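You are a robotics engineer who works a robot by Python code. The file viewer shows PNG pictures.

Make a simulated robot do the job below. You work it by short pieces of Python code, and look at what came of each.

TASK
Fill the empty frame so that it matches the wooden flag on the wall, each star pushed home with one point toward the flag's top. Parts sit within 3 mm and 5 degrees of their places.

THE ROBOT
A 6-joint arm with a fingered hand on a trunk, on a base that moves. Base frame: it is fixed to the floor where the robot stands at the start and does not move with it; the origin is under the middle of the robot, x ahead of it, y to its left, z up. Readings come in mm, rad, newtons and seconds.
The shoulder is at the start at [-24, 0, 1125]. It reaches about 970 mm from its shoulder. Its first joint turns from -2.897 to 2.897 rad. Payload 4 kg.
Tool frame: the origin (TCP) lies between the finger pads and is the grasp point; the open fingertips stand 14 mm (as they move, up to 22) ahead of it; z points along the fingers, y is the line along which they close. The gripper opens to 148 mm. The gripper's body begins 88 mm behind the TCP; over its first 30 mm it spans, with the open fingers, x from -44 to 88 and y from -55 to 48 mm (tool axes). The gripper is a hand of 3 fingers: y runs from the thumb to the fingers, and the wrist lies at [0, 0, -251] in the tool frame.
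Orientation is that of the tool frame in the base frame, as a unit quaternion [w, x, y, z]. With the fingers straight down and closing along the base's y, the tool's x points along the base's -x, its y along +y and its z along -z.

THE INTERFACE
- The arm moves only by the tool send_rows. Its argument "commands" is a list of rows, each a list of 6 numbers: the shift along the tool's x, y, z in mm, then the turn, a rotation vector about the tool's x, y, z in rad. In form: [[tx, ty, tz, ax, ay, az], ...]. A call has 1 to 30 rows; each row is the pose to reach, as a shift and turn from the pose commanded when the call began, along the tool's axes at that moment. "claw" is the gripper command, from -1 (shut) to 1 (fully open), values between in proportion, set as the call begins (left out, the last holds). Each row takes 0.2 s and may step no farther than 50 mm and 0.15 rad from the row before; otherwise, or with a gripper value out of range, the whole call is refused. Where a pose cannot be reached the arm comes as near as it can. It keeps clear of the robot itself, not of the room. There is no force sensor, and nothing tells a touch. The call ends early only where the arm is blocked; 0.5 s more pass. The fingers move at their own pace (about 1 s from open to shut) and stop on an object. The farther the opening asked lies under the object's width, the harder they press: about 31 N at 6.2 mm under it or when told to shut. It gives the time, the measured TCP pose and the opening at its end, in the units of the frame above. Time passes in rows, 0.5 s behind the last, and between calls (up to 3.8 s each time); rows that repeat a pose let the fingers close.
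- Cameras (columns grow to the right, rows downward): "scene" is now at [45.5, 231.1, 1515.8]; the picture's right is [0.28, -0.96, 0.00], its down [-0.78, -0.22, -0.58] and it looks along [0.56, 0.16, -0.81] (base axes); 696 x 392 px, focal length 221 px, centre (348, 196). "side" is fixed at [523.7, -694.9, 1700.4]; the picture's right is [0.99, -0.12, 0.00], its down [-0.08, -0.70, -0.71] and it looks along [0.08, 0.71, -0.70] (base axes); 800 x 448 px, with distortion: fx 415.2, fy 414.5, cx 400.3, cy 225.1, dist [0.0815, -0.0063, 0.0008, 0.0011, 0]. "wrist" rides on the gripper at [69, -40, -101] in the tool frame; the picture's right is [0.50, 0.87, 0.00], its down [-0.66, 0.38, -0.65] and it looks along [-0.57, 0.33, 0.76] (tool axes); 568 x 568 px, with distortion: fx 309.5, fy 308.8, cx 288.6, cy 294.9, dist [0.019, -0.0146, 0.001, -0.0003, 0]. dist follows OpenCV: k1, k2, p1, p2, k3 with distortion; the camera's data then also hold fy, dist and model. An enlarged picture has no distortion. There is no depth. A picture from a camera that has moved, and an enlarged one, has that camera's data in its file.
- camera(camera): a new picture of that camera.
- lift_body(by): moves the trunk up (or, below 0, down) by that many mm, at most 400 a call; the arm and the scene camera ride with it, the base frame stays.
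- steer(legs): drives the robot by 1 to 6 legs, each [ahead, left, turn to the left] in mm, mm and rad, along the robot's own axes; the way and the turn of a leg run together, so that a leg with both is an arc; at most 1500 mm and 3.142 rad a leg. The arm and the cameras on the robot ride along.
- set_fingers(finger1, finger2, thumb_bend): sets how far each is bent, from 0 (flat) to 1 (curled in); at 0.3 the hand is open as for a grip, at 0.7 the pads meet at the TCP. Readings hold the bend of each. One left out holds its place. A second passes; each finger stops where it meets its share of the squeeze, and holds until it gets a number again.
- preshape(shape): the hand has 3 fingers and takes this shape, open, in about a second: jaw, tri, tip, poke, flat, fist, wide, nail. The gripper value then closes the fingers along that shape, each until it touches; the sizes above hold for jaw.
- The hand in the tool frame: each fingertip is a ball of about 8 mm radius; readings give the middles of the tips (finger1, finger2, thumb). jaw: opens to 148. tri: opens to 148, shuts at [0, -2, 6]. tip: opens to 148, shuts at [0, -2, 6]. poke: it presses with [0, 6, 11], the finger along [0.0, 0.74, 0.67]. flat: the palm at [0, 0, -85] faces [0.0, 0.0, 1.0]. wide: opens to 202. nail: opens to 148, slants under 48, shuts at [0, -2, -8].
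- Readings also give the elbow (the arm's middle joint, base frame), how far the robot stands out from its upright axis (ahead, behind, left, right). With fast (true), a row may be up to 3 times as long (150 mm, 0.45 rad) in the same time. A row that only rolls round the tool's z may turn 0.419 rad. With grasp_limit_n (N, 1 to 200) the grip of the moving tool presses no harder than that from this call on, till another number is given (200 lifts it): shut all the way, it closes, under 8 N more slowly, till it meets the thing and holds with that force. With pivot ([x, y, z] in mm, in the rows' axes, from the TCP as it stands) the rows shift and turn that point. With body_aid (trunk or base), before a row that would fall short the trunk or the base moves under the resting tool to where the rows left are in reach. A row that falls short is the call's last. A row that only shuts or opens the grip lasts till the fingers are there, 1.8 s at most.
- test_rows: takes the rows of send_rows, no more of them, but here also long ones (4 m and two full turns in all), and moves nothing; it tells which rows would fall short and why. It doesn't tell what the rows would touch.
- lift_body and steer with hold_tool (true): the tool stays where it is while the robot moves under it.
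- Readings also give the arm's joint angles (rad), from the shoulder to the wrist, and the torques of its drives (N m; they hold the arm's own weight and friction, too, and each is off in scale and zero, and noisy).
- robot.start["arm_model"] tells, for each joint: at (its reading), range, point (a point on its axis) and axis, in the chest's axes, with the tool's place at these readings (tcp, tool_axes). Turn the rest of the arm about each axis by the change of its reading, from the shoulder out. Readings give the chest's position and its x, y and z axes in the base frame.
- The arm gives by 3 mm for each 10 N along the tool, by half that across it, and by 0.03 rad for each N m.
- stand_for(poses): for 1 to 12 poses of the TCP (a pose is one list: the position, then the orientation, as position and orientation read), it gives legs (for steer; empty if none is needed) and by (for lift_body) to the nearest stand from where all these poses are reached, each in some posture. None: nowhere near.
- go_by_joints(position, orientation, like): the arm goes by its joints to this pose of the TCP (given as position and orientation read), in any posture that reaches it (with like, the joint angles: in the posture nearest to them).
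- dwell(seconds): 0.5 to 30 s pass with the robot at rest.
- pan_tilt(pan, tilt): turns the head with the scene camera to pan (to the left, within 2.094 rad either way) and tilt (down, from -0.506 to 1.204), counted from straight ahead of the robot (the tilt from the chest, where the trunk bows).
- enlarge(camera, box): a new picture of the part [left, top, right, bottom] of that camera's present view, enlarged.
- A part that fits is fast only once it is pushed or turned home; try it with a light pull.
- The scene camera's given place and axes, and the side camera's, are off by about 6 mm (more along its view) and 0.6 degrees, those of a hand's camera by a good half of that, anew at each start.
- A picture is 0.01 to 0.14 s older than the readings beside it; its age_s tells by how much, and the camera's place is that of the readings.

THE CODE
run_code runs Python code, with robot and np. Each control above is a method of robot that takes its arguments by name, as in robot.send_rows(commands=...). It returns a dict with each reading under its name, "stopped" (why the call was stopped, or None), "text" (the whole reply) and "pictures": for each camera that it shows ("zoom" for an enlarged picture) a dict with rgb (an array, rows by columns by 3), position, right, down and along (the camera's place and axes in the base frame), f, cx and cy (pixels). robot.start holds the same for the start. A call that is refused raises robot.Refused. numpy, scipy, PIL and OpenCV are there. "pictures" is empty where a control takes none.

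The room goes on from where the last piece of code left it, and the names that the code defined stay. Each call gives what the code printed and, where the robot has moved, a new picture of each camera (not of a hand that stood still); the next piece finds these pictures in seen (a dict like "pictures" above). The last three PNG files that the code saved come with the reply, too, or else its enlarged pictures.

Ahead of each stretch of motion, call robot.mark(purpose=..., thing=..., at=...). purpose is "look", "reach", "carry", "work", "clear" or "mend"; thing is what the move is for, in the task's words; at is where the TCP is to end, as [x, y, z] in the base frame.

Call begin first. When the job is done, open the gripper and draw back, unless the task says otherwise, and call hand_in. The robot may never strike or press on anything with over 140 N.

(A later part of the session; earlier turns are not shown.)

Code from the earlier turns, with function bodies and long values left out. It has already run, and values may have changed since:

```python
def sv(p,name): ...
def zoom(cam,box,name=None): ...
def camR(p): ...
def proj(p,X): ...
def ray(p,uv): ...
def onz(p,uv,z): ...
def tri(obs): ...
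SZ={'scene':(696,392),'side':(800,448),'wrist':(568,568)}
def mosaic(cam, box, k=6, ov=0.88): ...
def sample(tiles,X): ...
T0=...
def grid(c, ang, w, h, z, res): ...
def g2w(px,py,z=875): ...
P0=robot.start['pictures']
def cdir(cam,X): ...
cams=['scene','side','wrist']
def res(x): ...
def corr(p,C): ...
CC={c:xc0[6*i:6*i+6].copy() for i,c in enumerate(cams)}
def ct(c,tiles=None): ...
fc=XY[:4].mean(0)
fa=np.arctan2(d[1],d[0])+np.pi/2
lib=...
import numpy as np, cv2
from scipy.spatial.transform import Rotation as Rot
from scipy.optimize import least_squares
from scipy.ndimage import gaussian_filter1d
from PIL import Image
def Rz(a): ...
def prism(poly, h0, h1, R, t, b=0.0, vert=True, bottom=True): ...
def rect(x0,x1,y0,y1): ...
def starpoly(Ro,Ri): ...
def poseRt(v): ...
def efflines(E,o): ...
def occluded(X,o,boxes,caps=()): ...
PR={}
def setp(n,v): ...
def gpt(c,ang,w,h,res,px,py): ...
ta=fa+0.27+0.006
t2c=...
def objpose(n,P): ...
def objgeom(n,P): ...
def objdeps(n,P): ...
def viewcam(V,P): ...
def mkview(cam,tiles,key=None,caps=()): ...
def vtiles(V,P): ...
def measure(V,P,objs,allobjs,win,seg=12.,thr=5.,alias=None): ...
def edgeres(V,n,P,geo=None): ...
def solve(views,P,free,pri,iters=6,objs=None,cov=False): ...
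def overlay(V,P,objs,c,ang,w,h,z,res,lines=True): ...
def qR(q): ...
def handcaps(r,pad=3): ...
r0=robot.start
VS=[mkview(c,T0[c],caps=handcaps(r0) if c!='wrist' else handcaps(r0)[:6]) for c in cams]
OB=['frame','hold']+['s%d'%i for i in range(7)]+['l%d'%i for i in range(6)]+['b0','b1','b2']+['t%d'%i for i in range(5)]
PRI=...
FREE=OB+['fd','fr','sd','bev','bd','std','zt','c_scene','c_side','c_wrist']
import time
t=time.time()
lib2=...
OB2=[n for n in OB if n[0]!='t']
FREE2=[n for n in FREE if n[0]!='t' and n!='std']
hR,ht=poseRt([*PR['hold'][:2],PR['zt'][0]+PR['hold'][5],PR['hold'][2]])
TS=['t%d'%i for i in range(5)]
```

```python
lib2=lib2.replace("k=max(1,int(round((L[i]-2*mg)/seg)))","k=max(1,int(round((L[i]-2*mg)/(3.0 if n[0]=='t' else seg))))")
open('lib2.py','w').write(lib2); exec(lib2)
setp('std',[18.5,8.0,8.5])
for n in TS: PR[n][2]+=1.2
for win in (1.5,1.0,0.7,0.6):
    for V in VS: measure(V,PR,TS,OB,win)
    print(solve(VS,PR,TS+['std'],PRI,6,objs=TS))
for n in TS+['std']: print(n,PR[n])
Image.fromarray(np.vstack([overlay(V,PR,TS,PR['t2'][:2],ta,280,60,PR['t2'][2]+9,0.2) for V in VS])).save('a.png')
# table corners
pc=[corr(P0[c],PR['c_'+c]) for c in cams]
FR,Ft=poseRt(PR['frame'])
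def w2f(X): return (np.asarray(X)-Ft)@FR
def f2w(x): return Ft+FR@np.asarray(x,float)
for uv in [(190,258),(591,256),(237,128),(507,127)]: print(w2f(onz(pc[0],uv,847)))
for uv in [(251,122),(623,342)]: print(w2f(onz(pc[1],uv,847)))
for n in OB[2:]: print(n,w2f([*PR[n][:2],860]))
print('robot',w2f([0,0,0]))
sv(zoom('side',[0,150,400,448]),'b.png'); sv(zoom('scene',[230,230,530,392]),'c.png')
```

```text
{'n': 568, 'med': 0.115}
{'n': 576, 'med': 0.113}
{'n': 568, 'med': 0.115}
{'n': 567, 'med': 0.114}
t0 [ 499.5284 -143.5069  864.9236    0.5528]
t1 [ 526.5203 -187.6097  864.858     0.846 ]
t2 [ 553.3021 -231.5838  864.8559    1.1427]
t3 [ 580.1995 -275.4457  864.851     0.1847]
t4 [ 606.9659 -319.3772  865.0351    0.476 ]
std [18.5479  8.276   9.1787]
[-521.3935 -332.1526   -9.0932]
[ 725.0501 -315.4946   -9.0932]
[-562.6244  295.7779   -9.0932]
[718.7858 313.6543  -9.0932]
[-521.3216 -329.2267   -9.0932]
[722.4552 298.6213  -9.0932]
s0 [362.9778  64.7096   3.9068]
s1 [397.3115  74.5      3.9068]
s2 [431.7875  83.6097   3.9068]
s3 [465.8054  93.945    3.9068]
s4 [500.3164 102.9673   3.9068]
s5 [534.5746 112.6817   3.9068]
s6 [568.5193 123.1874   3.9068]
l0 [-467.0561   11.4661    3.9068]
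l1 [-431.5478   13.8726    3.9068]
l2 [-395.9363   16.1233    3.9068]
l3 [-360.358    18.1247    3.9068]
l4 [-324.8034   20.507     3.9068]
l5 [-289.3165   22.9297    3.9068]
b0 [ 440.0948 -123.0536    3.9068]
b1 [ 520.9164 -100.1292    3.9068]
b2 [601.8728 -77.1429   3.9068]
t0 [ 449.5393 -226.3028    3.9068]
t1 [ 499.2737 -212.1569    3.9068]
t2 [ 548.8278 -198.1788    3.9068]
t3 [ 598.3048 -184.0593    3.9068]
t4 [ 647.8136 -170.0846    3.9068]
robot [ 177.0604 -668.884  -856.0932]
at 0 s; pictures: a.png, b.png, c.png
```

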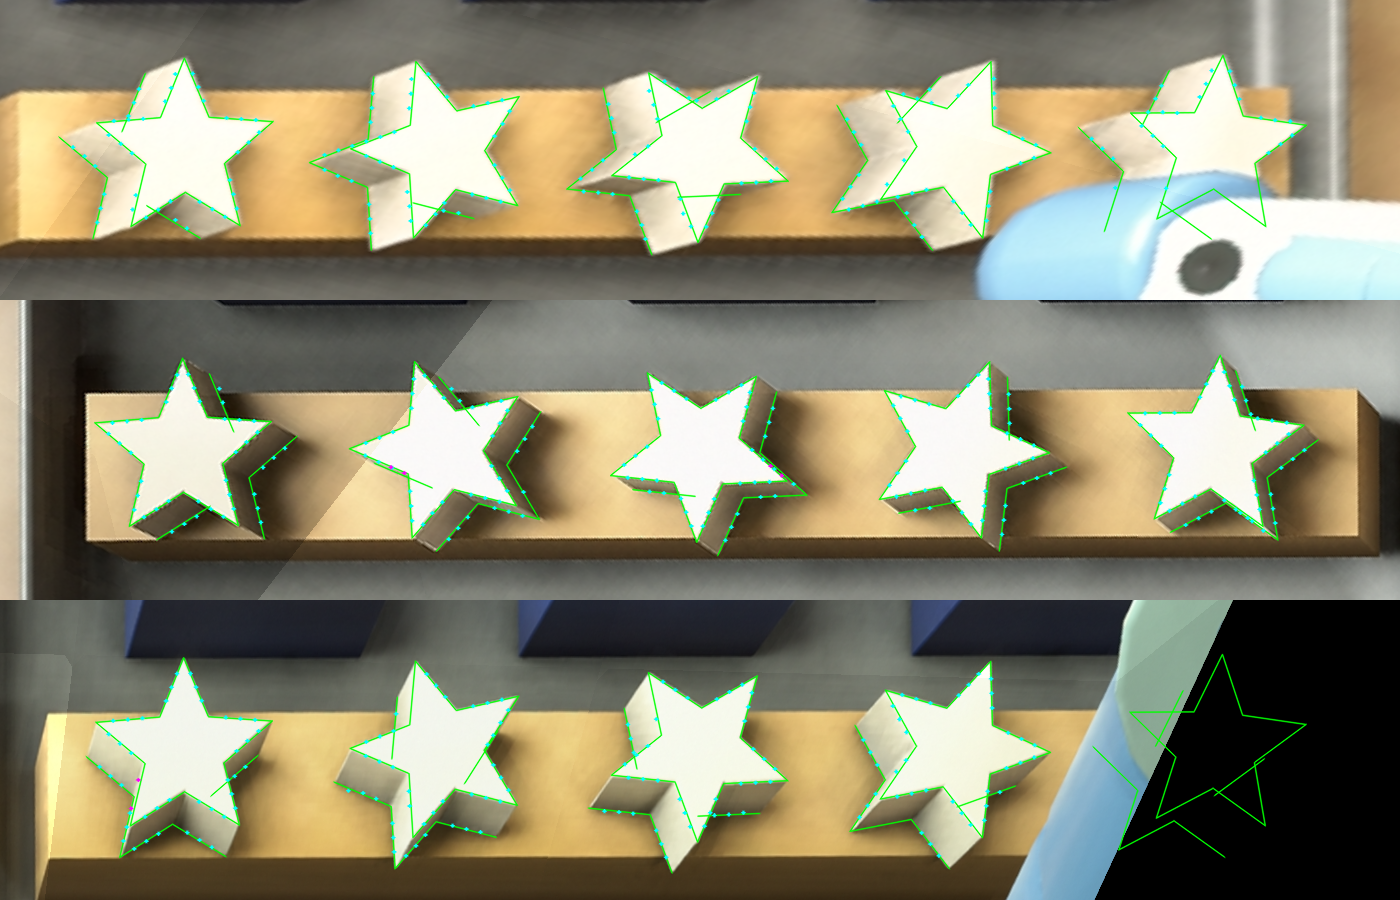

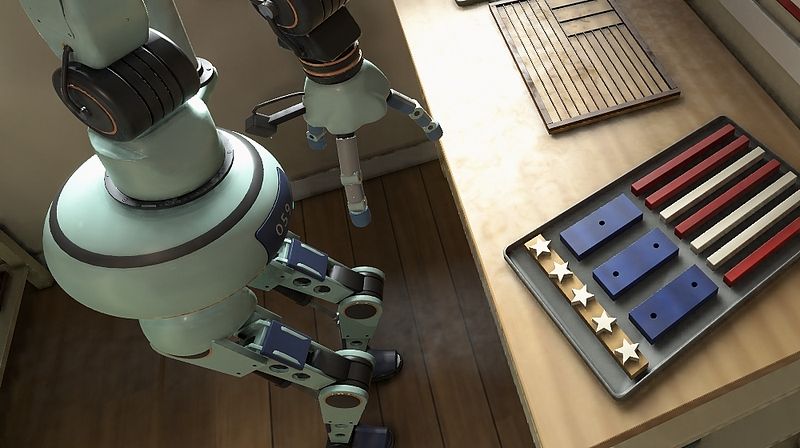

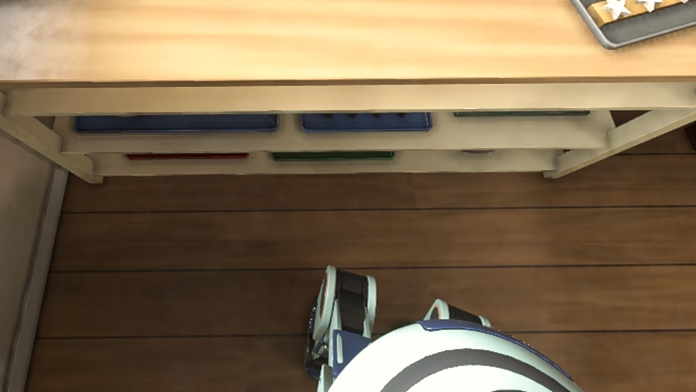

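```python
np.set_printoptions(precision=2)
zs=zoom('side',[0,150,400,448]); zc_=zoom('scene',[230,230,530,392])
a=corr(zs,PR['c_side']); b=corr(zc_,PR['c_scene'])
print('knee',tri([(a,(381,277)),(b,(333,268))]))
print('chest plate',tri([(a,(283,172)),(b,(420,322))]))
# silhouette of the torso
for z in (780,820,860,900,940):
    print(z,onz(b,(470,322),z),onz(a,(291,215),z),onz(a,(44,250),z))
def Rdown(psi): return Rz(psi)@np.diag([-1.,1,-1])
def Rq(R):
    q=Rot.from_matrix(R).as_quat(); return [q[3],q[0],q[1],q[2]]
def pose7(X,psi): return [float(v) for v in list(X)+Rq(Rdown(psi))]
setsB={'all':[pose7(f2w([-172,97,25]),0.272),pose7([*PR['s6'][:2],870],-2.592),pose7([*PR['t4'][:2],870],-2.592),pose7(f2w([81,114,20]),-1.2987)],
'stripes':[pose7([*PR['s6'][:2],870],-2.592),pose7(f2w([81,114,20]),-1.2987)],
'blocks':[pose7(f2w([-172,97,25]),0.272),pose7([*PR['t4'][:2],870],0.549),pose7([*PR['b2'][:2],870],0.549)],
'long':[pose7([*PR['l0'][:2],870],0.337),pose7(f2w([0,-19,20]),-1.2987)]}
for k,v in setsB.items():
    r=robot.stand_for(poses=v); print(k,r['text'])
# shelf
ps=pc[1]
for uv in [(727,172),(707,150),(752,137),(697,150),(567,196)]:
    d=ray(ps,uv)@FR; o=w2f(ps['position']); print(uv,[o+d*((y-o[1])/d[1]) for y in (310,200,150)])
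```

```text
knee (array([115.69, 134.21, 398.41]), [np.float64(1.8498522904388588), np.float64(1.8498522904388188)])
chest plate (array([ 65.97,  74.41, 849.38]), [np.float64(1.3975596386864118), np.float64(1.3975596386865128)])
780 [ 85.37   3.92 780.  ] [ 63.81  33.87 780.  ] [-328.01    6.79  780.  ]
820 [ 83.21  16.06 820.  ] [ 84.19   2.16 820.  ] [-290.46  -23.74  820.  ]
860 [ 81.06  28.19 860.  ] [104.57 -29.56 860.  ] [-252.91  -54.27  860.  ]
900 [ 78.91  40.33 900.  ] [124.95 -61.28 900.  ] [-215.35  -84.8   900.  ]
940 [ 76.76  52.46 940.  ] [145.33 -92.99 940.  ] [-177.8  -115.33  940.  ]
all legs: None
by: None
stripes legs: None
by: None
blocks legs: None
by: None
long legs: [[-75.0, 450.0, 0.0], [0.0, 0.0, -1.047]]
by: 0.0
(727, 172) [array([689.81, 310.  , 434.36]), array([739.13, 200.  , 501.89]), array([761.55, 150.  , 532.59])]
(707, 150) [array([648.12, 310.  , 447.67]), array([704.44, 200.  , 512.97]), array([730.04, 150.  , 542.64])]
(752, 137) [array([688.88, 310.  , 494.75]), array([738.36, 200.  , 552.14]), array([760.85, 150.  , 578.22])]
(697, 150) [array([635.35, 310.  , 439.68]), array([693.82, 200.  , 506.31]), array([720.39, 150.  , 536.6 ])]
(567, 196) [array([436.97, 310.  , 185.04]), array([528.75, 200.  , 294.44]), array([570.47, 150.  , 344.17])]
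at 0 s; pictures: scene, wrist, side, 070_zoom.png, 071_zoom.png
```

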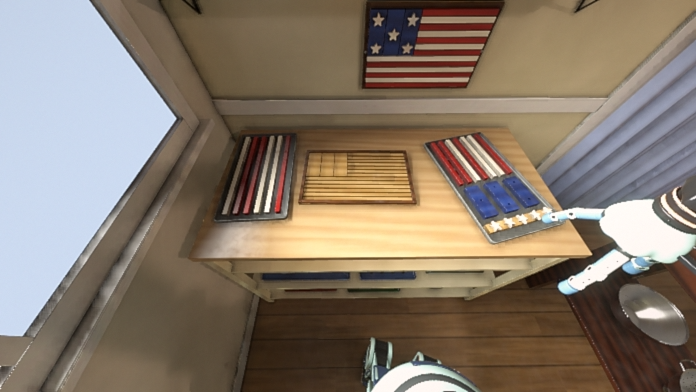

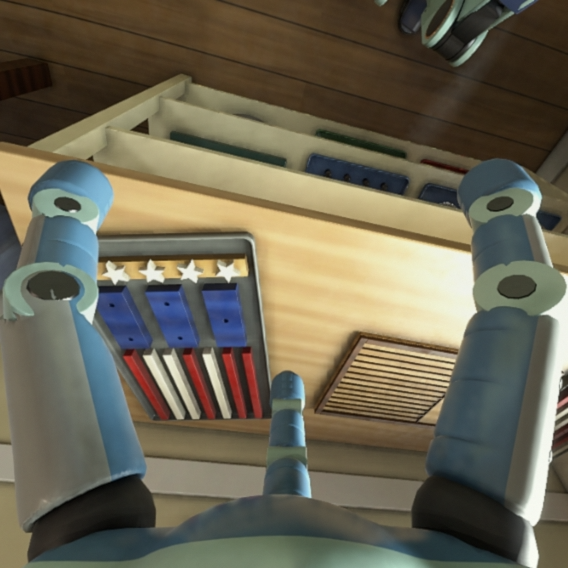

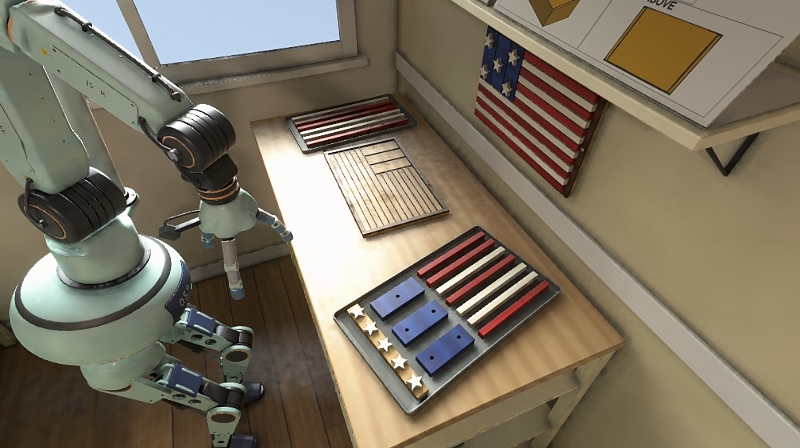

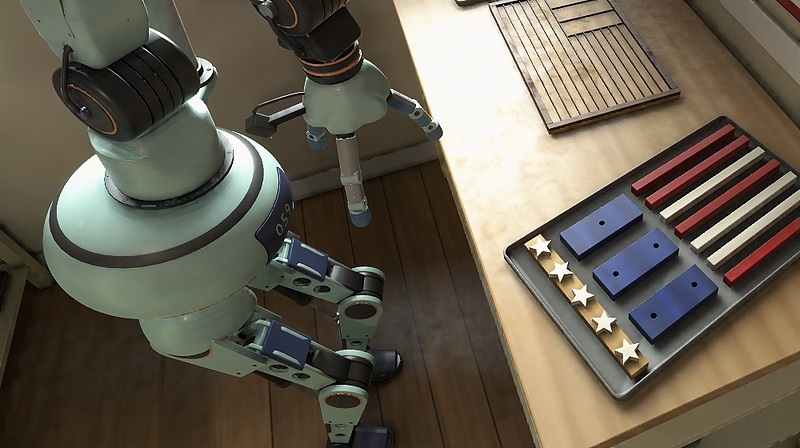

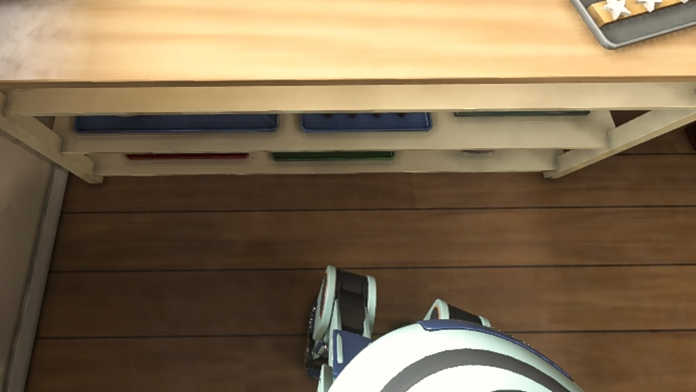

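```python
def legs_end(legs,st=(-3.7,1.5,0)):
    x,y,h=st
    for a,l,t in legs:
        x+=a*np.cos(h)-l*np.sin(h); y+=a*np.sin(h)+l*np.cos(h); h+=t
    return w2f([x,y,0])[:2],h-0.272
for nm,ps_ in [('far0',[[177,0]]),('far50',[[177,50]]),('far100',[[177,100]]),('far150',[[177,150]]),('far200',[[177,200]]),('s6',[[568,123]]),('s0+top',[[363,65],[81,114]]),('s3+top',[[466,94],[81,114]]),('b',[[440,-123],[-172,57]])]:
    r=robot.stand_for(poses=[pose7(f2w([*p,20]),-1.2987) for p in ps_]); print(nm,r['legs'],r['by'],legs_end(r['legs']) if r['legs'] is not None else '')
AM=robot.start['arm_model']
def fk(q):
    R=np.array(AM['tool_axes']).T; t=np.array(AM['tcp'])
    for j in range(6,-1,-1):
        if j==2: continue
        Rj=Rot.from_rotvec(np.array(AM['axis'][j])*(q[j]-AM['at'][j])).as_matrix(); p=np.array(AM['point'][j])
        R=Rj@R; t=Rj@(t-p)+p
    return R,t
RC0=np.array(r0['chest axes']).T; tc0=np.array(r0['chest position'])
R,t=fk(r0['joint angles']); print(RC0@t+tc0, RC0@R)
LO=np.array(AM['range'])[:,0]; HI=np.array(AM['range'])[:,1]; JI=[0,1,3,4,5,6]
def ik(X,Rt,Rc,tc,q0):
    def f(v):
        q=np.zeros(7); q[JI]=v; R,t=fk(q); return np.r_[Rc@t+tc-X,200*Rot.from_matrix(Rt.T@Rc@R).as_rotvec()]
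    s=least_squares(f,np.clip(np.array(q0)[JI],LO[JI]+1e-3,HI[JI]-1e-3),bounds=(LO[JI],HI[JI])); q=np.zeros(7); q[JI]=s.x; return q,np.linalg.norm(s.fun)
for d in (600,650,670,680,690,700,710,720):
    print(d,ik(np.array([d-24,0,875.]),Rdown(0),RC0,tc0,r0['joint angles']))
def rowto(X,Rt,X0,R0): return [float(v) for v in np.r_[R0.T@(np.array(X)-X0),Rot.from_matrix(R0.T@Rt).as_rotvec()]]
for d in (660,680,700,720,760,800):
    r=robot.test_rows(commands=[rowto([d-24,0,875],Rdown(0),np.array(r0['position']),Rdown(0))]); print(d,r['text'])
```

```text
far0 [[75.0, 0.0, 0.0]] 0.0 (array([ 194.78, -599.8 ]), -0.272)
far50 [[75.0, 0.0, 0.0]] 0.0 (array([ 194.78, -599.8 ]), -0.272)
far100 None None 
far150 None None 
far200 None None 
s6 None None 
s0+top None None 
s3+top None None 
b None None 
[ 306.95 -158.91 1108.92] [[-1.  0. -0.]
 [ 0.  1.  0.]
 [ 0.  0. -1.]]
600 (array([ 0.  ,  0.77,  0.  ,  1.4 ,  0.  ,  0.84, -1.57]), np.float64(1.7559644403570666e-13))
650 (array([ 0.  ,  0.9 ,  0.  ,  1.12,  0.  ,  0.99, -1.57]), np.float64(7.480088537330032e-13))
670 (array([ 0.  ,  0.96,  0.  ,  0.99,  0.  ,  1.06, -1.57]), np.float64(3.144056700389565e-13))
680 (array([ 0.  ,  1.  ,  0.  ,  0.91,  0.  ,  1.1 , -1.57]), np.float64(4.907389205051131e-13))
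690 (array([ 0.  ,  1.04,  0.  ,  0.83,  0.  ,  1.14, -1.57]), np.float64(2.1495469999926067e-11))
700 (array([ 0.  ,  1.09,  0.  ,  0.73,  0.  ,  1.19, -1.57]), np.float64(1.4476893495236055e-13))
710 (array([ 0.  ,  1.15,  0.  ,  0.61,  0.  ,  1.26, -1.57]), np.float64(1.8333901928683064e-13))
720 (array([ 0.  ,  1.23,  0.  ,  0.42,  0.  ,  1.35, -1.57]), np.float64(2.6903988796327846e-13))
660 every row is in reach
fingertips at the last pose, as now bent (base frame): [[566.0, 41.0, 870.0], [708.0, 41.0, 870.0], [637.0, -82.0, 870.0]]
680 every row is in reach
fingertips at the last pose, as now bent (base frame): [[586.0, 41.0, 870.0], [728.0, 41.0, 870.0], [657.0, -82.0, 870.0]]
700 every row is in reach
fingertips at the last pose, as now bent (base frame): [[606.0, 41.0, 870.0], [748.0, 41.0, 870.0], [677.0, -82.0, 870.0]]
720 every row is in reach
fingertips at the last pose, as now bent (base frame): [[626.0, 41.0, 870.0], [768.0, 41.0, 870.0], [697.0, -82.0, 870.0]]
760 would fall short: row 1 (row 1: the arm is stretched; short by 45.0 mm and 0.0 rad; no clear posture reaches the last pose from here; it does with the base 100.0 mm ahead and 0.0 to the left; it does with the tool turned by [0.0, -0.524, 0.0] rad about the base axes; with body_aid the robot looks for a place from which the rows are in reach)
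fingertips at the last pose, as now bent (base frame): [[666.0, 41.0, 870.0], [808.0, 41.0, 870.0], [737.0, -82.0, 870.0]]
800 would fall short: row 1 (row 1: the arm is stretched; short by 91.0 mm and 0.0 rad; no clear posture reaches the last pose from here; it does with the base 200.0 mm ahead and 0.0 to the left; with body_aid the robot looks for a place from which the rows are in reach)
fingertips at the last pose, as now bent (base frame): [[706.0, 41.0, 870.0], [848.0, 41.0, 870.0], [777.0, -82.0, 870.0]]
at 0 s; pictures: scene, wrist, side
```

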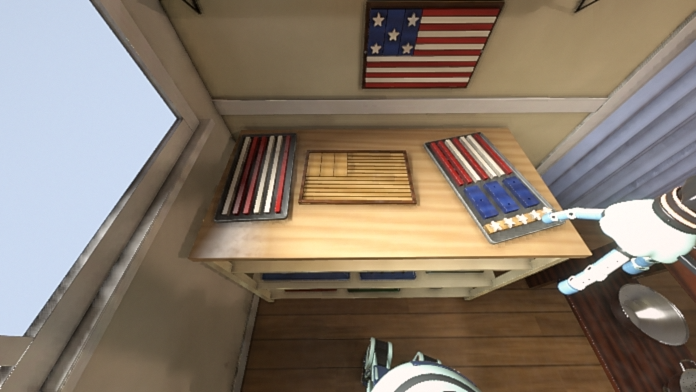

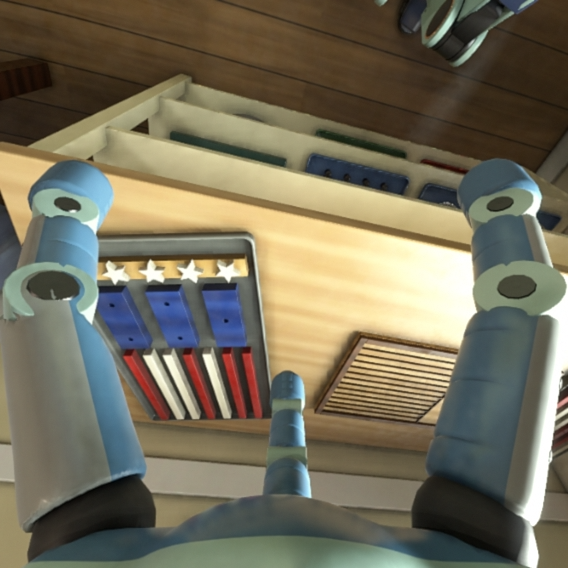

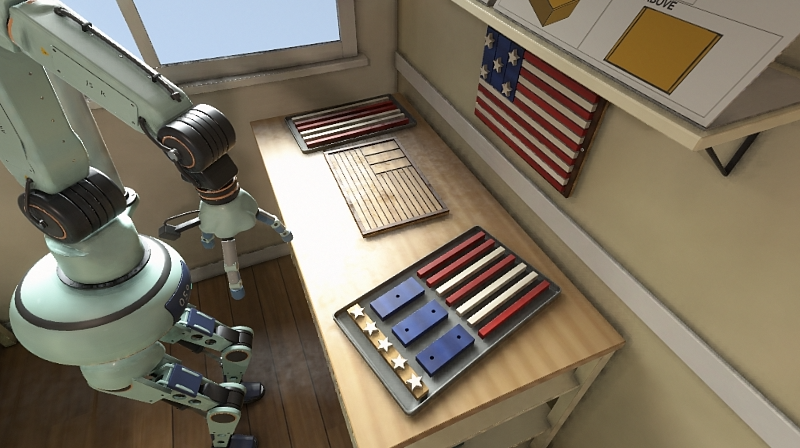

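```python
zs2=zoom('side',[160,320,330,448],'a.png'); zw=zoom('wrist',[360,0,568,208],'b.png'); zc2=zoom('scene',[345,320,473,392],'c.png')
b=corr(zc_,PR['c_scene'])
for uv in [(90,182),(102,182),(545,177),(557,176)]: print('leg foot',w2f(onz(b,uv,0)))
a=corr(zs,PR['c_side'])
for uv in [(403,362),(396,352),(396,372),(393,430)]: print('toe',onz(a,uv,25))
w=corr(P0['wrist'],PR['c_wrist'])
for uv in [(190,80),(160,98),(107,128)]:
    d=ray(w,uv)@FR; o=w2f(w['position']); print(uv,[o+d*((y-o[1])/d[1]) for y in (-325,-300,-275)])
```

```text
leg foot [-530.27 -313.25 -856.09]
leg foot [-497.74 -312.98 -856.09]
leg foot [ 706.76 -290.54 -856.09]
leg foot [ 740.23 -287.76 -856.09]
toe [ 86.31 102.44  25.  ]
toe [ 64.61 132.66  25.  ]
toe [70.85 77.14 25.  ]
toe [ 80.09 -69.76  25.  ]
(190, 80) [array([ 650.95, -325.  , -618.26]), array([ 683.14, -300.  , -760.91]), array([ 715.33, -275.  , -903.57])]
(160, 98) [array([ 649.53, -325.  , -362.82]), array([ 681.51, -300.  , -468.13]), array([ 713.49, -275.  , -573.44])]
(107, 128) [array([ 650.99, -325.  , -127.49]), array([ 683.18, -300.  , -198.39]), array([ 715.38, -275.  , -269.29])]
at 0 s; pictures: a.png, b.png, c.png
```

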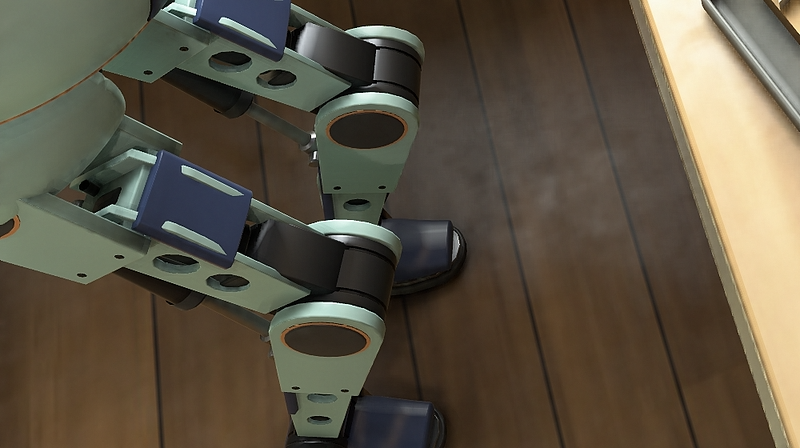

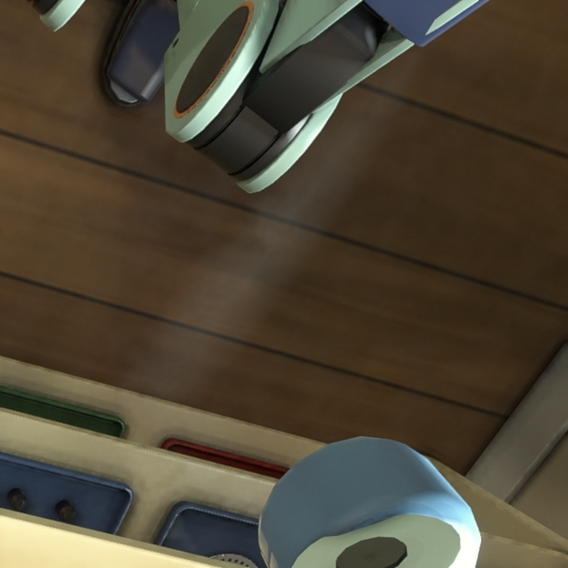

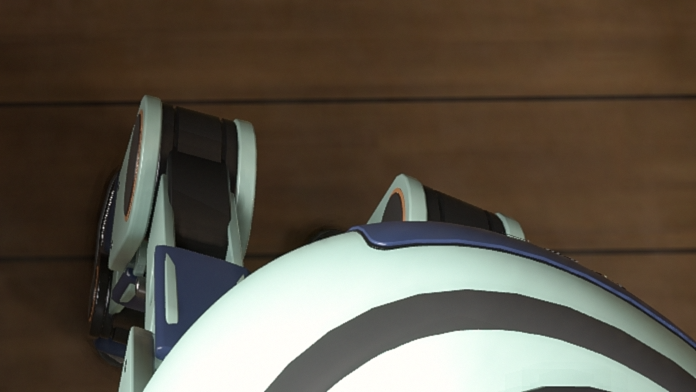

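```python
def tipsW(r):
    R=qR(r['orientation']); return np.array(r['position'])+np.array(r['fingertips'])@R.T
def circle3(o,C,rad,n=60):
    v=C-o; L=np.linalg.norm(v); v/=L; a=np.cross(v,[0.3,0.2,1]); a/=np.linalg.norm(a); b=np.cross(v,a); th=np.linspace(0,2*np.pi,n,endpoint=False)
    return C-v*rad**2/L+rad*np.sqrt(1-(rad/L)**2)*(np.cos(th)[:,None]*a+np.sin(th)[:,None]*b)
def tipzoom(cam,r,half,size=400):
    p=robot.camera(camera=cam)['pictures'][cam]; ims=[]; tl=[]
    for T in tipsW(r):
        uv=proj(corr(p,PR['c_'+cam]),T); W,H=SZ[cam]; hw=half*W/H
        l=int(np.clip(uv[0]-hw,0,W-2*hw)); t=int(np.clip(uv[1]-half,0,H-2*half))
        z=zoom(cam,[l,t,l+int(2*hw),t+2*half]); tl.append(z); q=corr(z,PR['c_'+cam]); im=z['rgb'].copy()
        for u in proj(q,circle3(q['position'],T,8.)): cv2.circle(im,(int(u[0]),int(u[1])),1,(255,0,0),-1)
        c=proj(q,T); cv2.circle(im,(int(c[0]),int(c[1])),3,(255,0,0),-1)
        h=im.shape[0]; x=int(np.clip(c[0]-h/2,0,im.shape[1]-h)); ims.append(cv2.resize(im[:,x:x+h],(size,size)))
    return np.hstack(ims),tl
a,tw0=tipzoom('wrist',r0,60); b,ts0=tipzoom('side',r0,20); c,tc0_=tipzoom('scene',r0,22)
Image.fromarray(np.vstack([a,b,c])).save('a.png')
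```

```text
at 0 s; pictures: a.png
```

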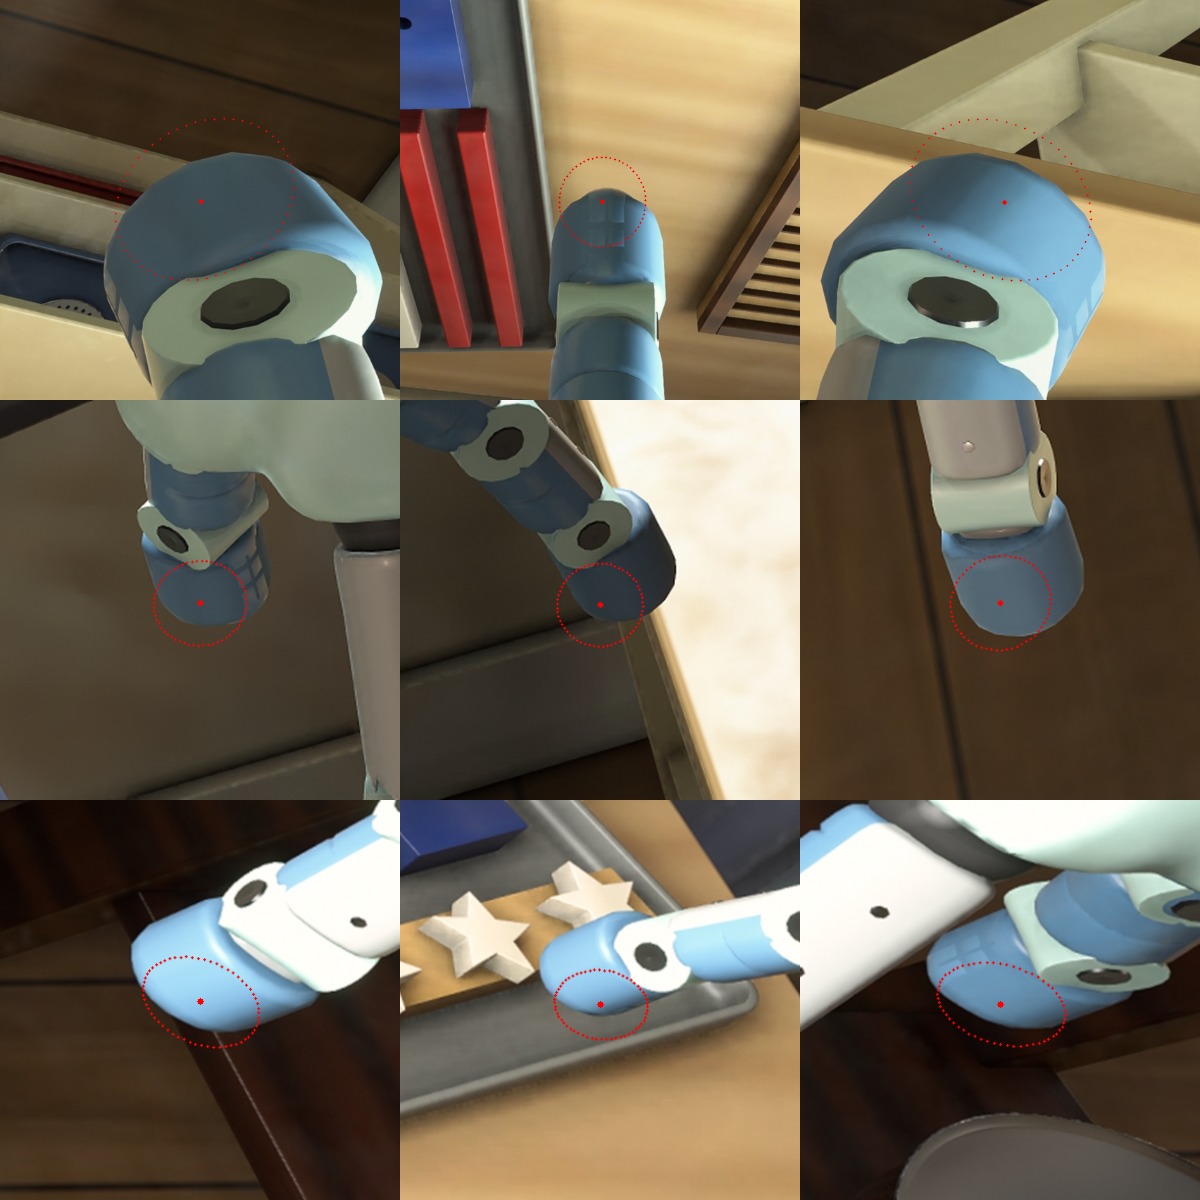

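```python
def leg_to(r,xy,h):
    x,y,h0=r['robot x, y, heading']; t=h-h0; d=Rz(-h0)[:2,:2]@(np.array(xy[:2])-[x,y])
    if abs(t)>1e-4:
        V=np.array([[np.sin(t),-(1-np.cos(t))],[1-np.cos(t),np.sin(t)]])/t; d=np.linalg.solve(V,d)
    return [float(d[0]),float(d[1]),float(t)]
def show(r):
    print({k:r[k] for k in ('stopped','time','position','orientation','gripper_width','fingertips','joint angles','robot x, y, heading','chest position','stands out') if k in r})
leg=leg_to(r0,f2w([150,-512,0]),0.272); print(leg)
robot.mark(purpose='reach',thing='blue block',at=[float(PR['b1'][0]),float(PR['b1'][1]),870.])
r=robot.steer(legs=[leg]); show(r)
robot.mark(purpose='look',thing='frame and tray',at=r['position'])
r=robot.pan_tilt(pan=-0.5,tilt=0.85); show(r); print(w2f([*r['robot x, y, heading'][:2],0]))
print(r['text'])
```

```text
[155.70351098364583, 46.25127494452842, 0.272]
{'stopped': "stopped in leg 1: the robot was blocked (the scanner: something stands in the base's way); the commanded pose is now the measured one", 'time': 5.2, 'position': [419.4, -72.1, 1109.5], 'orientation': [0.0, -0.08, 0.997, 0.0], 'gripper_width': 147.8, 'fingertips': [[71.3, 41.7, 6.0], [-71.0, 40.5, 6.3], [0.3, -81.8, 5.4]], 'joint angles': [0.492, -0.091, 0.0, 2.063, 0.072, 1.054, -2.094], 'robot x, y, heading': [91.5, 35.3, 0.156], 'chest position': [36.8, 27.6, 1128.4], 'stands out': [389.0, 278.0, 353.0, 260.0]}
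{'stopped': None, 'time': 6.7, 'position': [419.4, -72.1, 1109.5], 'orientation': [0.0, -0.08, 0.997, 0.0], 'gripper_width': 147.8, 'fingertips': [[71.3, 41.7, 6.0], [-71.0, 40.5, 6.3], [0.3, -81.8, 5.4]], 'joint angles': [0.492, -0.091, 0.0, 2.063, 0.072, 1.054, -2.094], 'robot x, y, heading': [91.5, 35.3, 0.156], 'chest position': [36.8, 27.6, 1128.4], 'stands out': [389.0, 278.0, 358.0, 260.0]}
[ 167.65 -571.26 -856.09]
time: 6.7
position: [419.4, -72.1, 1109.5]
orientation: [0.0, -0.08, 0.997, 0.0]
gripper_width: 147.8
shape: jaw
bend: [0.3, 0.3, 0.3]
fingertips: [[71.3, 41.7, 6.0], [-71.0, 40.5, 6.3], [0.3, -81.8, 5.4]]
joint angles: [0.492, -0.091, 0.0, 2.063, 0.072, 1.054, -2.094]
joint torques: [-0.1, -6.7, 0.05, -6.3, -0.03, 0.05, 0.07]
elbow: [118.1, 39.4, 1500.1]
trunk travel left (down, up): [-275.0, 42.0]
robot x, y, heading: [91.5, 35.3, 0.156]
stands out: [389.0, 278.0, 358.0, 260.0]
chest position: [36.8, 27.6, 1128.4]
chest axes: [[0.9782, 0.1601, -0.1322], [-0.1615, 0.9869, 0.0], [0.1305, 0.0214, 0.9912]]
head pan, tilt: [-0.499, 0.85]
at 7 s; pictures: scene, wrist, side
```

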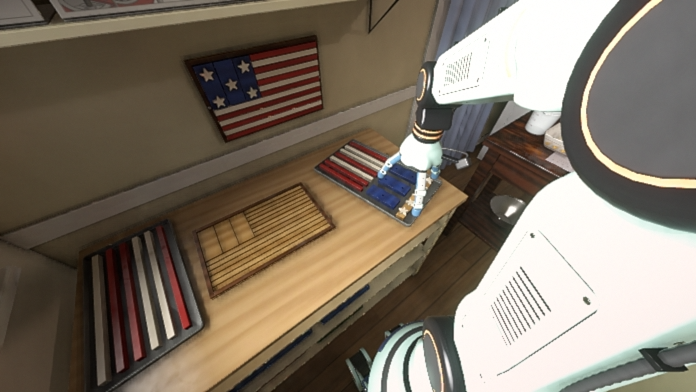

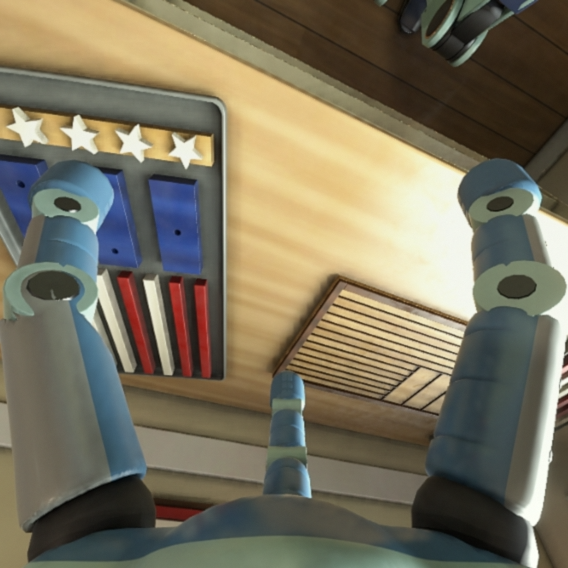

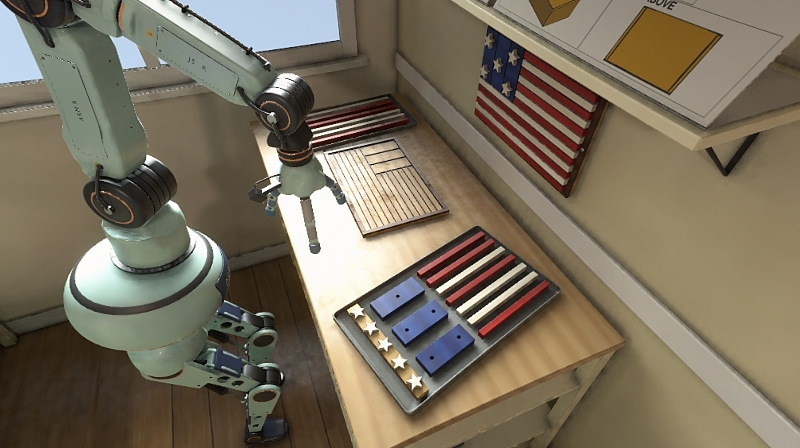

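```python
RR=r
def chest(r): return np.array(r['chest axes']).T,np.array(r['chest position'])
Rc,tc=chest(r); sh=tc+Rc@[30,0,0]; print(sh,w2f(sh))
hd=Rc[:,0].copy(); hd[2]=0; hd/=np.linalg.norm(hd)
for d in (722,726,730,735,740,750):
    X=sh+hd*d; X[2]=875
    t=robot.test_rows(commands=[rowto(X,Rdown(0.16),np.array(r['position']),qR(r['orientation']))]); print(d,t['text'].split('\n')[0])
NV=[0]
def tiles_for(cam,pts,k=6,ov=0.85,p=None):
    # enlarged tiles that cover the given 3D points
    p=p or robot.camera(camera=cam)['pictures'][cam]; q=corr(p,PR['c_'+cam]); W,H=SZ[cam]; bw,bh=int(W/k),int(H/k)
    pts=np.asarray(pts); front=((pts-q['position'])@camR(q)[2])>15
    c=(pts[front]-q['position'])@camR(q).T; okc=(abs(c[:,0]/c[:,2])<1.7)&(abs(c[:,1]/c[:,2])<1.3)
    uv=proj(q,pts[front][okc]); uv=uv[(uv[:,0]>2)&(uv[:,0]<W-2)&(uv[:,1]>2)&(uv[:,1]<H-2)]
    if not len(uv): return []
    o=uv.min(0)-3; cells=sorted(set(map(tuple,np.floor((uv-o)/[bw*ov,bh*ov]).astype(int))))
    out=[]
    for i,j in cells:
        l=int(np.clip(o[0]+i*bw*ov-bw*(1-ov)/2,0,W-bw)); t=int(np.clip(o[1]+j*bh*ov-bh*(1-ov)/2,0,H-bh))
        out.append(zoom(cam,[l,t,l+bw,t+bh]))
    return out
def objpts(objs,P=None,step=15):
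    P=P or PR; out=[]
    for n in objs:
        E=objgeom(n,P)[0]
        for e in E:
            k=max(2,int(np.linalg.norm(e[3:6]-e[:3])/step)+1); out.append(np.linspace(e[:3],e[3:6],k))
    return np.concatenate(out)
def armcaps(r):
    R=qR(r['orientation']); t=np.array(r['position']); Rc,tc=chest(r); el=np.array(r['elbow']); wr=t+R@[0,0,-251]
    return [(tc+Rc@[30,0,0],el,85),(el,wr,70),(t+R@[69,-40,-101],t+R@[40,-23,-130],28)]
def newview(cam,r,objs,k=6,free=True):
    tl=tiles_for(cam,objpts(objs),k)
    if not tl: return None
    key=None
    if cam!='side' and free:
        NV[0]+=1; key='v%d'%NV[0]; setp(key,np.zeros(6)); PRI[key]=(np.zeros(6),[.3,.3,.3,.001,.001,.001] if cam=='wrist' else [1,1,1,.002,.002,.002])
    V=mkview(cam,tl,key,handcaps(r)[:6] if cam=='wrist' else handcaps(r)+armcaps(r)); V['r']={k:v for k,v in r.items() if k not in('pictures','text')}; return V
V3=newview('wrist',r,OB,4); V4=newview('scene',r,OB,5)
for V in (V3,V4):
    PRt={V['key']:(np.zeros(6),[5,5,5,.01,.01,.01])}
    for win in (5,3,1.5,0.9):
        measure(V,PR,OB,OB,win); print(solve([V],PR,[V['key']],PRt,5),PR[V['key']]*[1,1,1,1e3,1e3,1e3])
Image.fromarray(overlay(V3,PR,OB,[660,50],fa,950,520,867,0.6,False)).save('a.png')
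Image.fromarray(overlay(V4,PR,OB,[620,250],fa,1300,520,867,0.8,False)).save('b.png')
```

```text
[  66.15   32.4  1124.43] [ 163.63 -596.46  268.34]
722 every row is in reach
726 every row is in reach
730 would fall short: row 1 (row 1: the arm is stretched; short by 6.0 mm and 0.0 rad; no clear posture reaches the last pose from here; it does with the base 100.0 mm ahead and 0.0 to the left; it does with the tool turned by [0.035, -0.262, 0.0] rad about the base axes; with body_aid the robot looks for a place from which the rows are in reach)
735 would fall short: row 1 (row 1: the arm is stretched; short by 12.0 mm and 0.0 rad; no clear posture reaches the last pose from here; it does with the base 100.0 mm ahead and 0.0 to the left; it does with the tool turned by [0.035, -0.262, 0.0] rad about the base axes; with body_aid the robot looks for a place from which the rows are in reach)
740 would fall short: row 1 (row 1: the arm is stretched; short by 18.0 mm and 0.0 rad; no clear posture reaches the last pose from here; it does with the base 100.0 mm ahead and 0.0 to the left; it does with the tool turned by [0.419, -0.314, 0.0] rad about the base axes; with body_aid the robot looks for a place from which the rows are in reach)
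750 would fall short: row 1 (row 1: the arm is stretched; short by 31.0 mm and 0.0 rad; no clear posture reaches the last pose from here; it does with the base 100.0 mm ahead and 0.0 to the left; it does with the tool turned by [0.419, -0.314, 0.0] rad about the base axes; with body_aid the robot looks for a place from which the rows are in reach)
{'n': 1548, 'med': 0.815} [-0.35  0.7  -0.72  3.15  3.07  4.31]
{'n': 1525, 'med': 0.479} [-0.13  1.57 -0.92  5.29  2.9   4.37]
{'n': 1509, 'med': 0.097} [ 0.21 -1.3  -0.47  0.22  2.12  0.4 ]
{'n': 1489, 'med': 0.072} [ 0.26 -1.29 -0.44  0.25  2.05  0.28]
{'n': 2538, 'med': 0.657} [-2.29  0.74  0.18  0.87 -0.93  0.93]
{'n': 2542, 'med': 0.234} [-3.53  0.18  0.59  0.29 -0.36 -0.01]
{'n': 2387, 'med': 0.196} [-4.    0.16  0.5   0.26  0.04 -0.13]
{'n': 2176, 'med': 0.176} [-3.94  0.15  0.59  0.26 -0.07 -0.12]
at 7 s; pictures: scene, wrist, side, a.png, b.png
```

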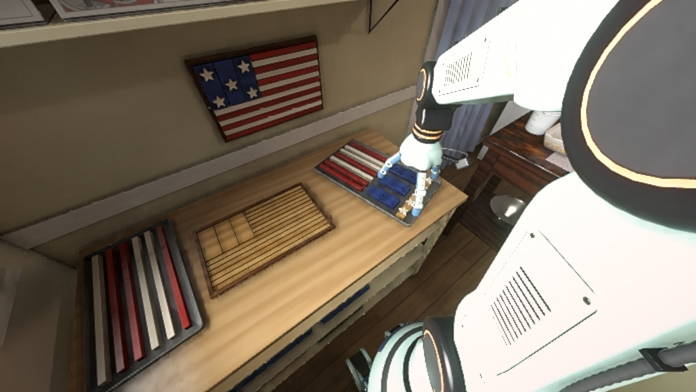

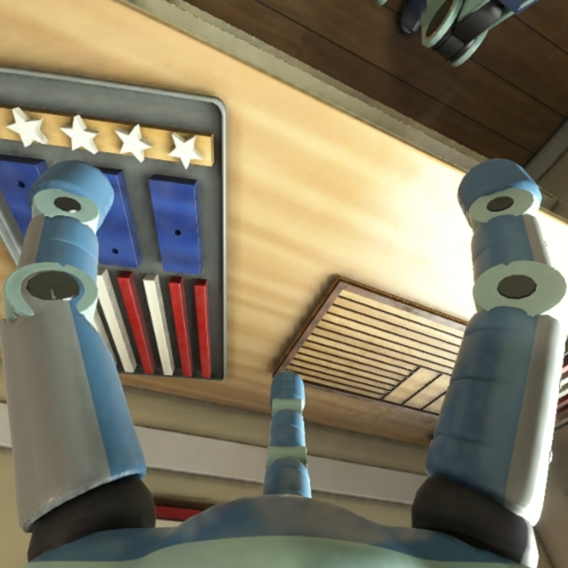

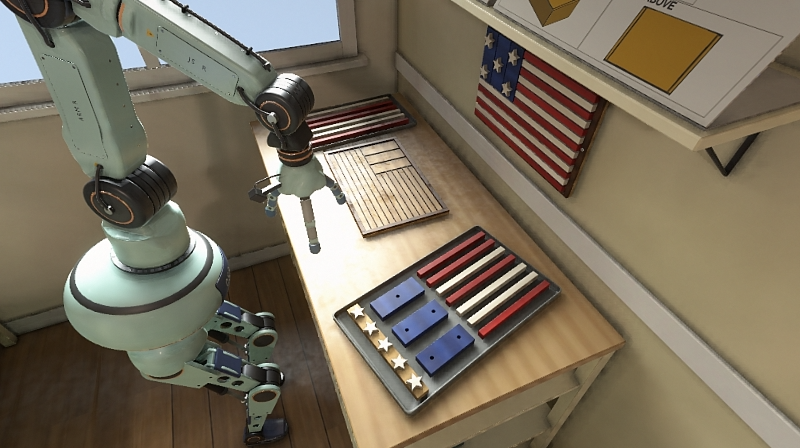

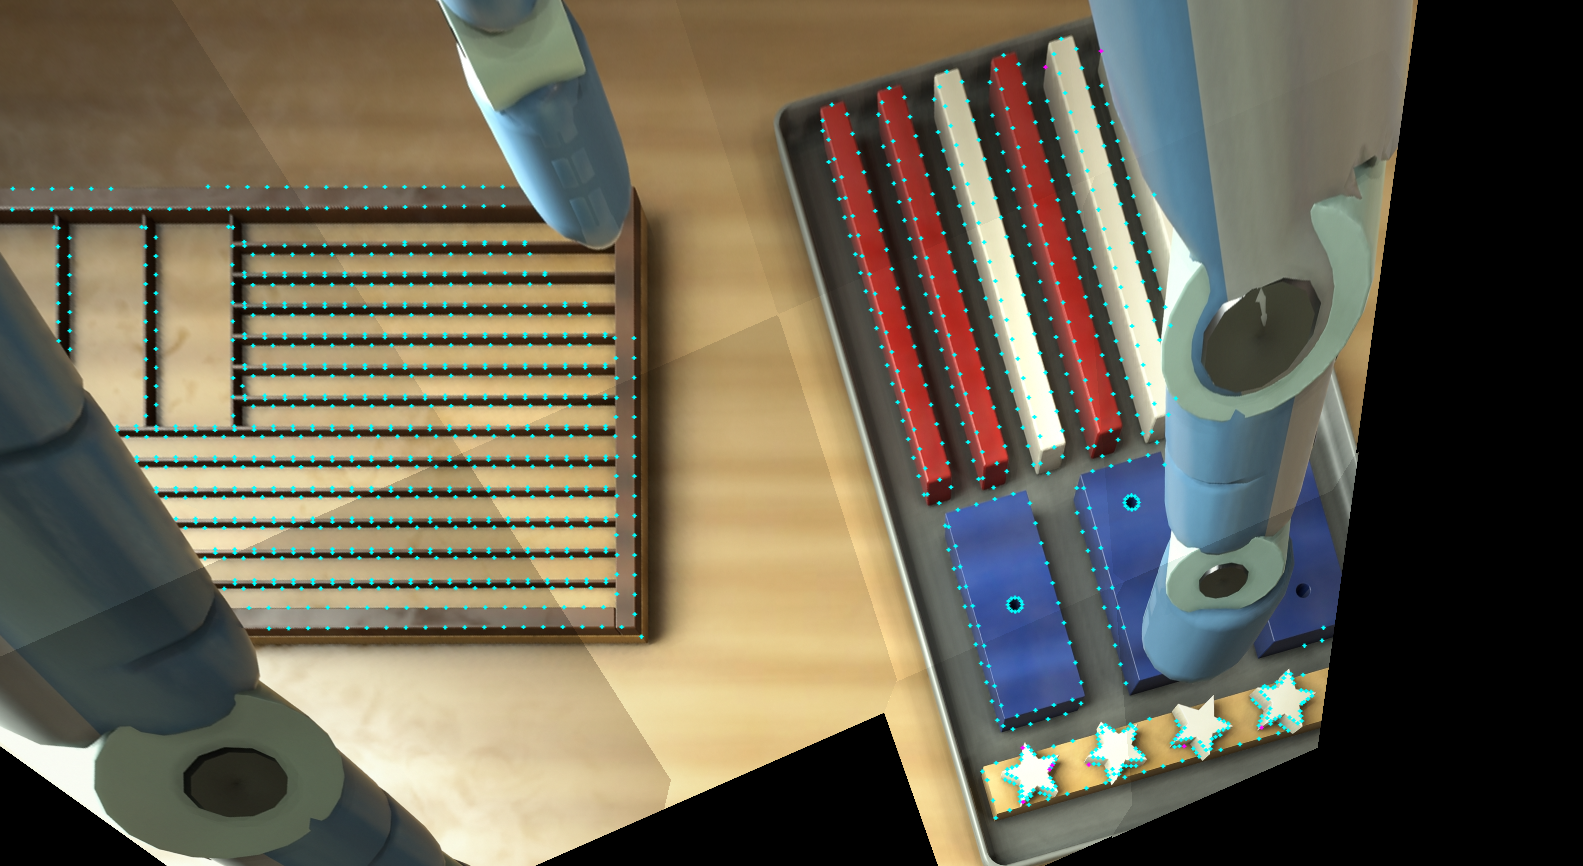

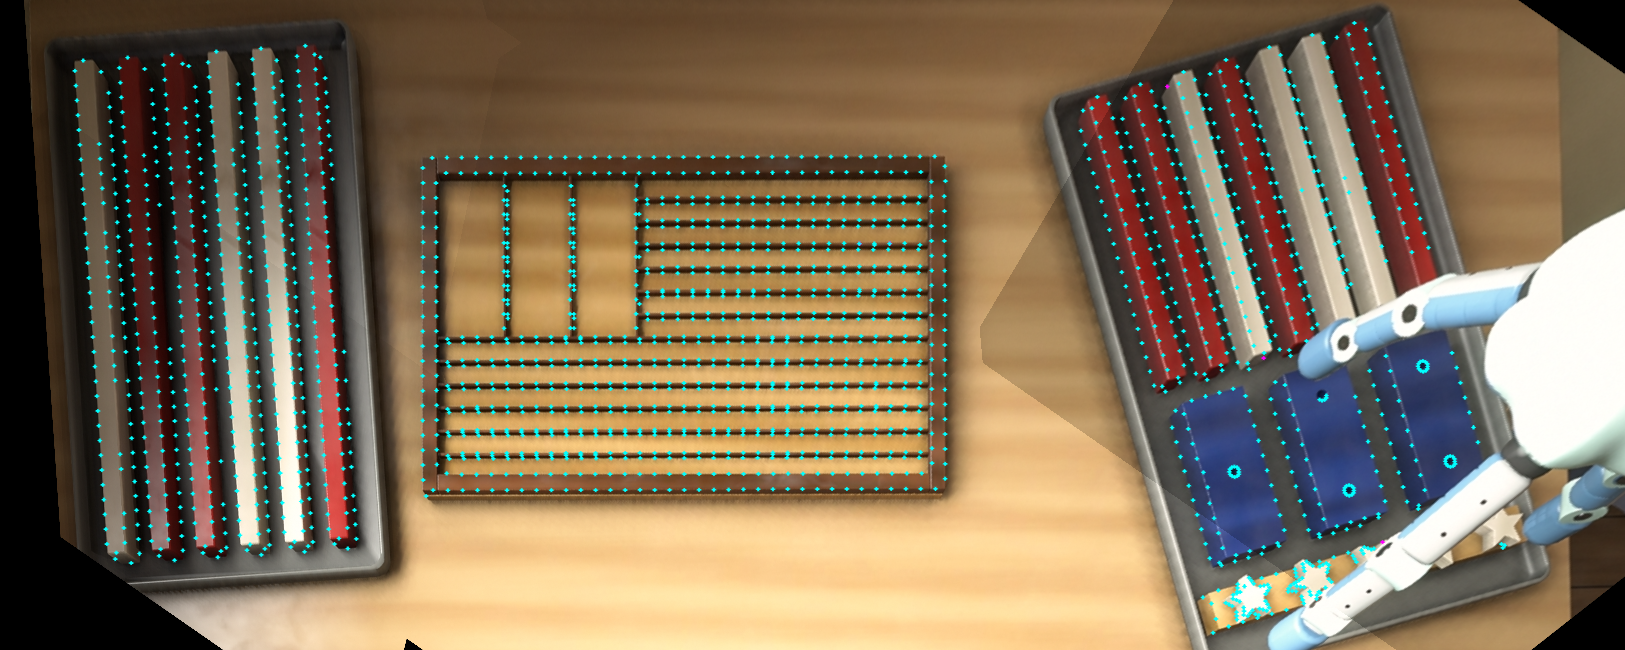

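```python
for V in (VS[0],VS[2]):
    NV[0]+=1; key='v%d'%NV[0]; setp(key,np.zeros(6)); V['key']=key; PRI[key]=(np.zeros(6),[.3,.3,.3,.001,.001,.001] if V['cam']=='wrist' else [1,1,1,.002,.002,.002])
VS[2]['r']={k:v for k,v in r0.items() if k not in('pictures','text')}
VS+= [V3,V4]
def keys(): return [V['key'] for V in VS if V.get('key')]
print(solve(VS,PR,FREE+keys(),PRI,8,cov=True)['sd']['frame'])
np.set_printoptions(precision=3)
for n in FREE+keys():
    if n[0] not in 'slt' or n in('sd','std'): print(n,PR[n]*([1,1,1,1e3,1e3,1e3] if n[0] in 'cv' else 1))
for V in VS:
    if V['cam']=='wrist':
        R=qR(V['r']['orientation']); print(R.T@(V['o']-V['r']['position']),'\n',V['R']@R)
```

```text
[0.85 0.85 1.19 0.  ]
frame [597.854 353.589 853.935  -1.299]
hold [ 553.932 -232.096    0.548   30.006  258.961   14.956]
b0 [ 597.372 -106.378    0.549]
b1 [ 641.435 -178.557    0.549]
b2 [ 685.575 -250.854    0.548]
fd [211.444 134.513 200.363 121.943   7.377  11.152   4.428   1.921  18.906]
fr [-145.141  -91.249  -37.785]
sd [ 14.954  18.593 235.321 397.756]
bev [1.004]
bd [129.048  50.439  17.848  39.815   4.466]
std [18.711  8.349  9.152]
zt [847.254 846.776]
c_scene [ -0.972   0.574  -4.015 -10.118   0.137   0.386]
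c_side [ 5.047  1.723  4.816 -6.658  4.249 -3.537]
c_wrist [ 2.723 -2.025 -5.039 -7.888 -2.233  2.837]
v3 [ 1.097 -0.287  0.065 -0.592  0.045  0.119]
v4 [-0.152  0.213 -0.154 -0.46  -1.048 -0.025]
v1 [ 0.213 -0.258  0.082 -0.184  0.866  0.257]
v2 [-1.205  0.351 -0.226 -0.533 -0.029 -0.076]
[  67.3  -39.1 -102.4] 
 [[ 0.5    0.866 -0.001]
 [-0.656  0.378 -0.653]
 [-0.565  0.328  0.757]]
[  67.667  -39.516 -102.   ] 
 [[ 0.501  0.865  0.001]
 [-0.655  0.38  -0.653]
 [-0.566  0.327  0.757]]
at 7 s; pictures: none, as the robot has not moved
```

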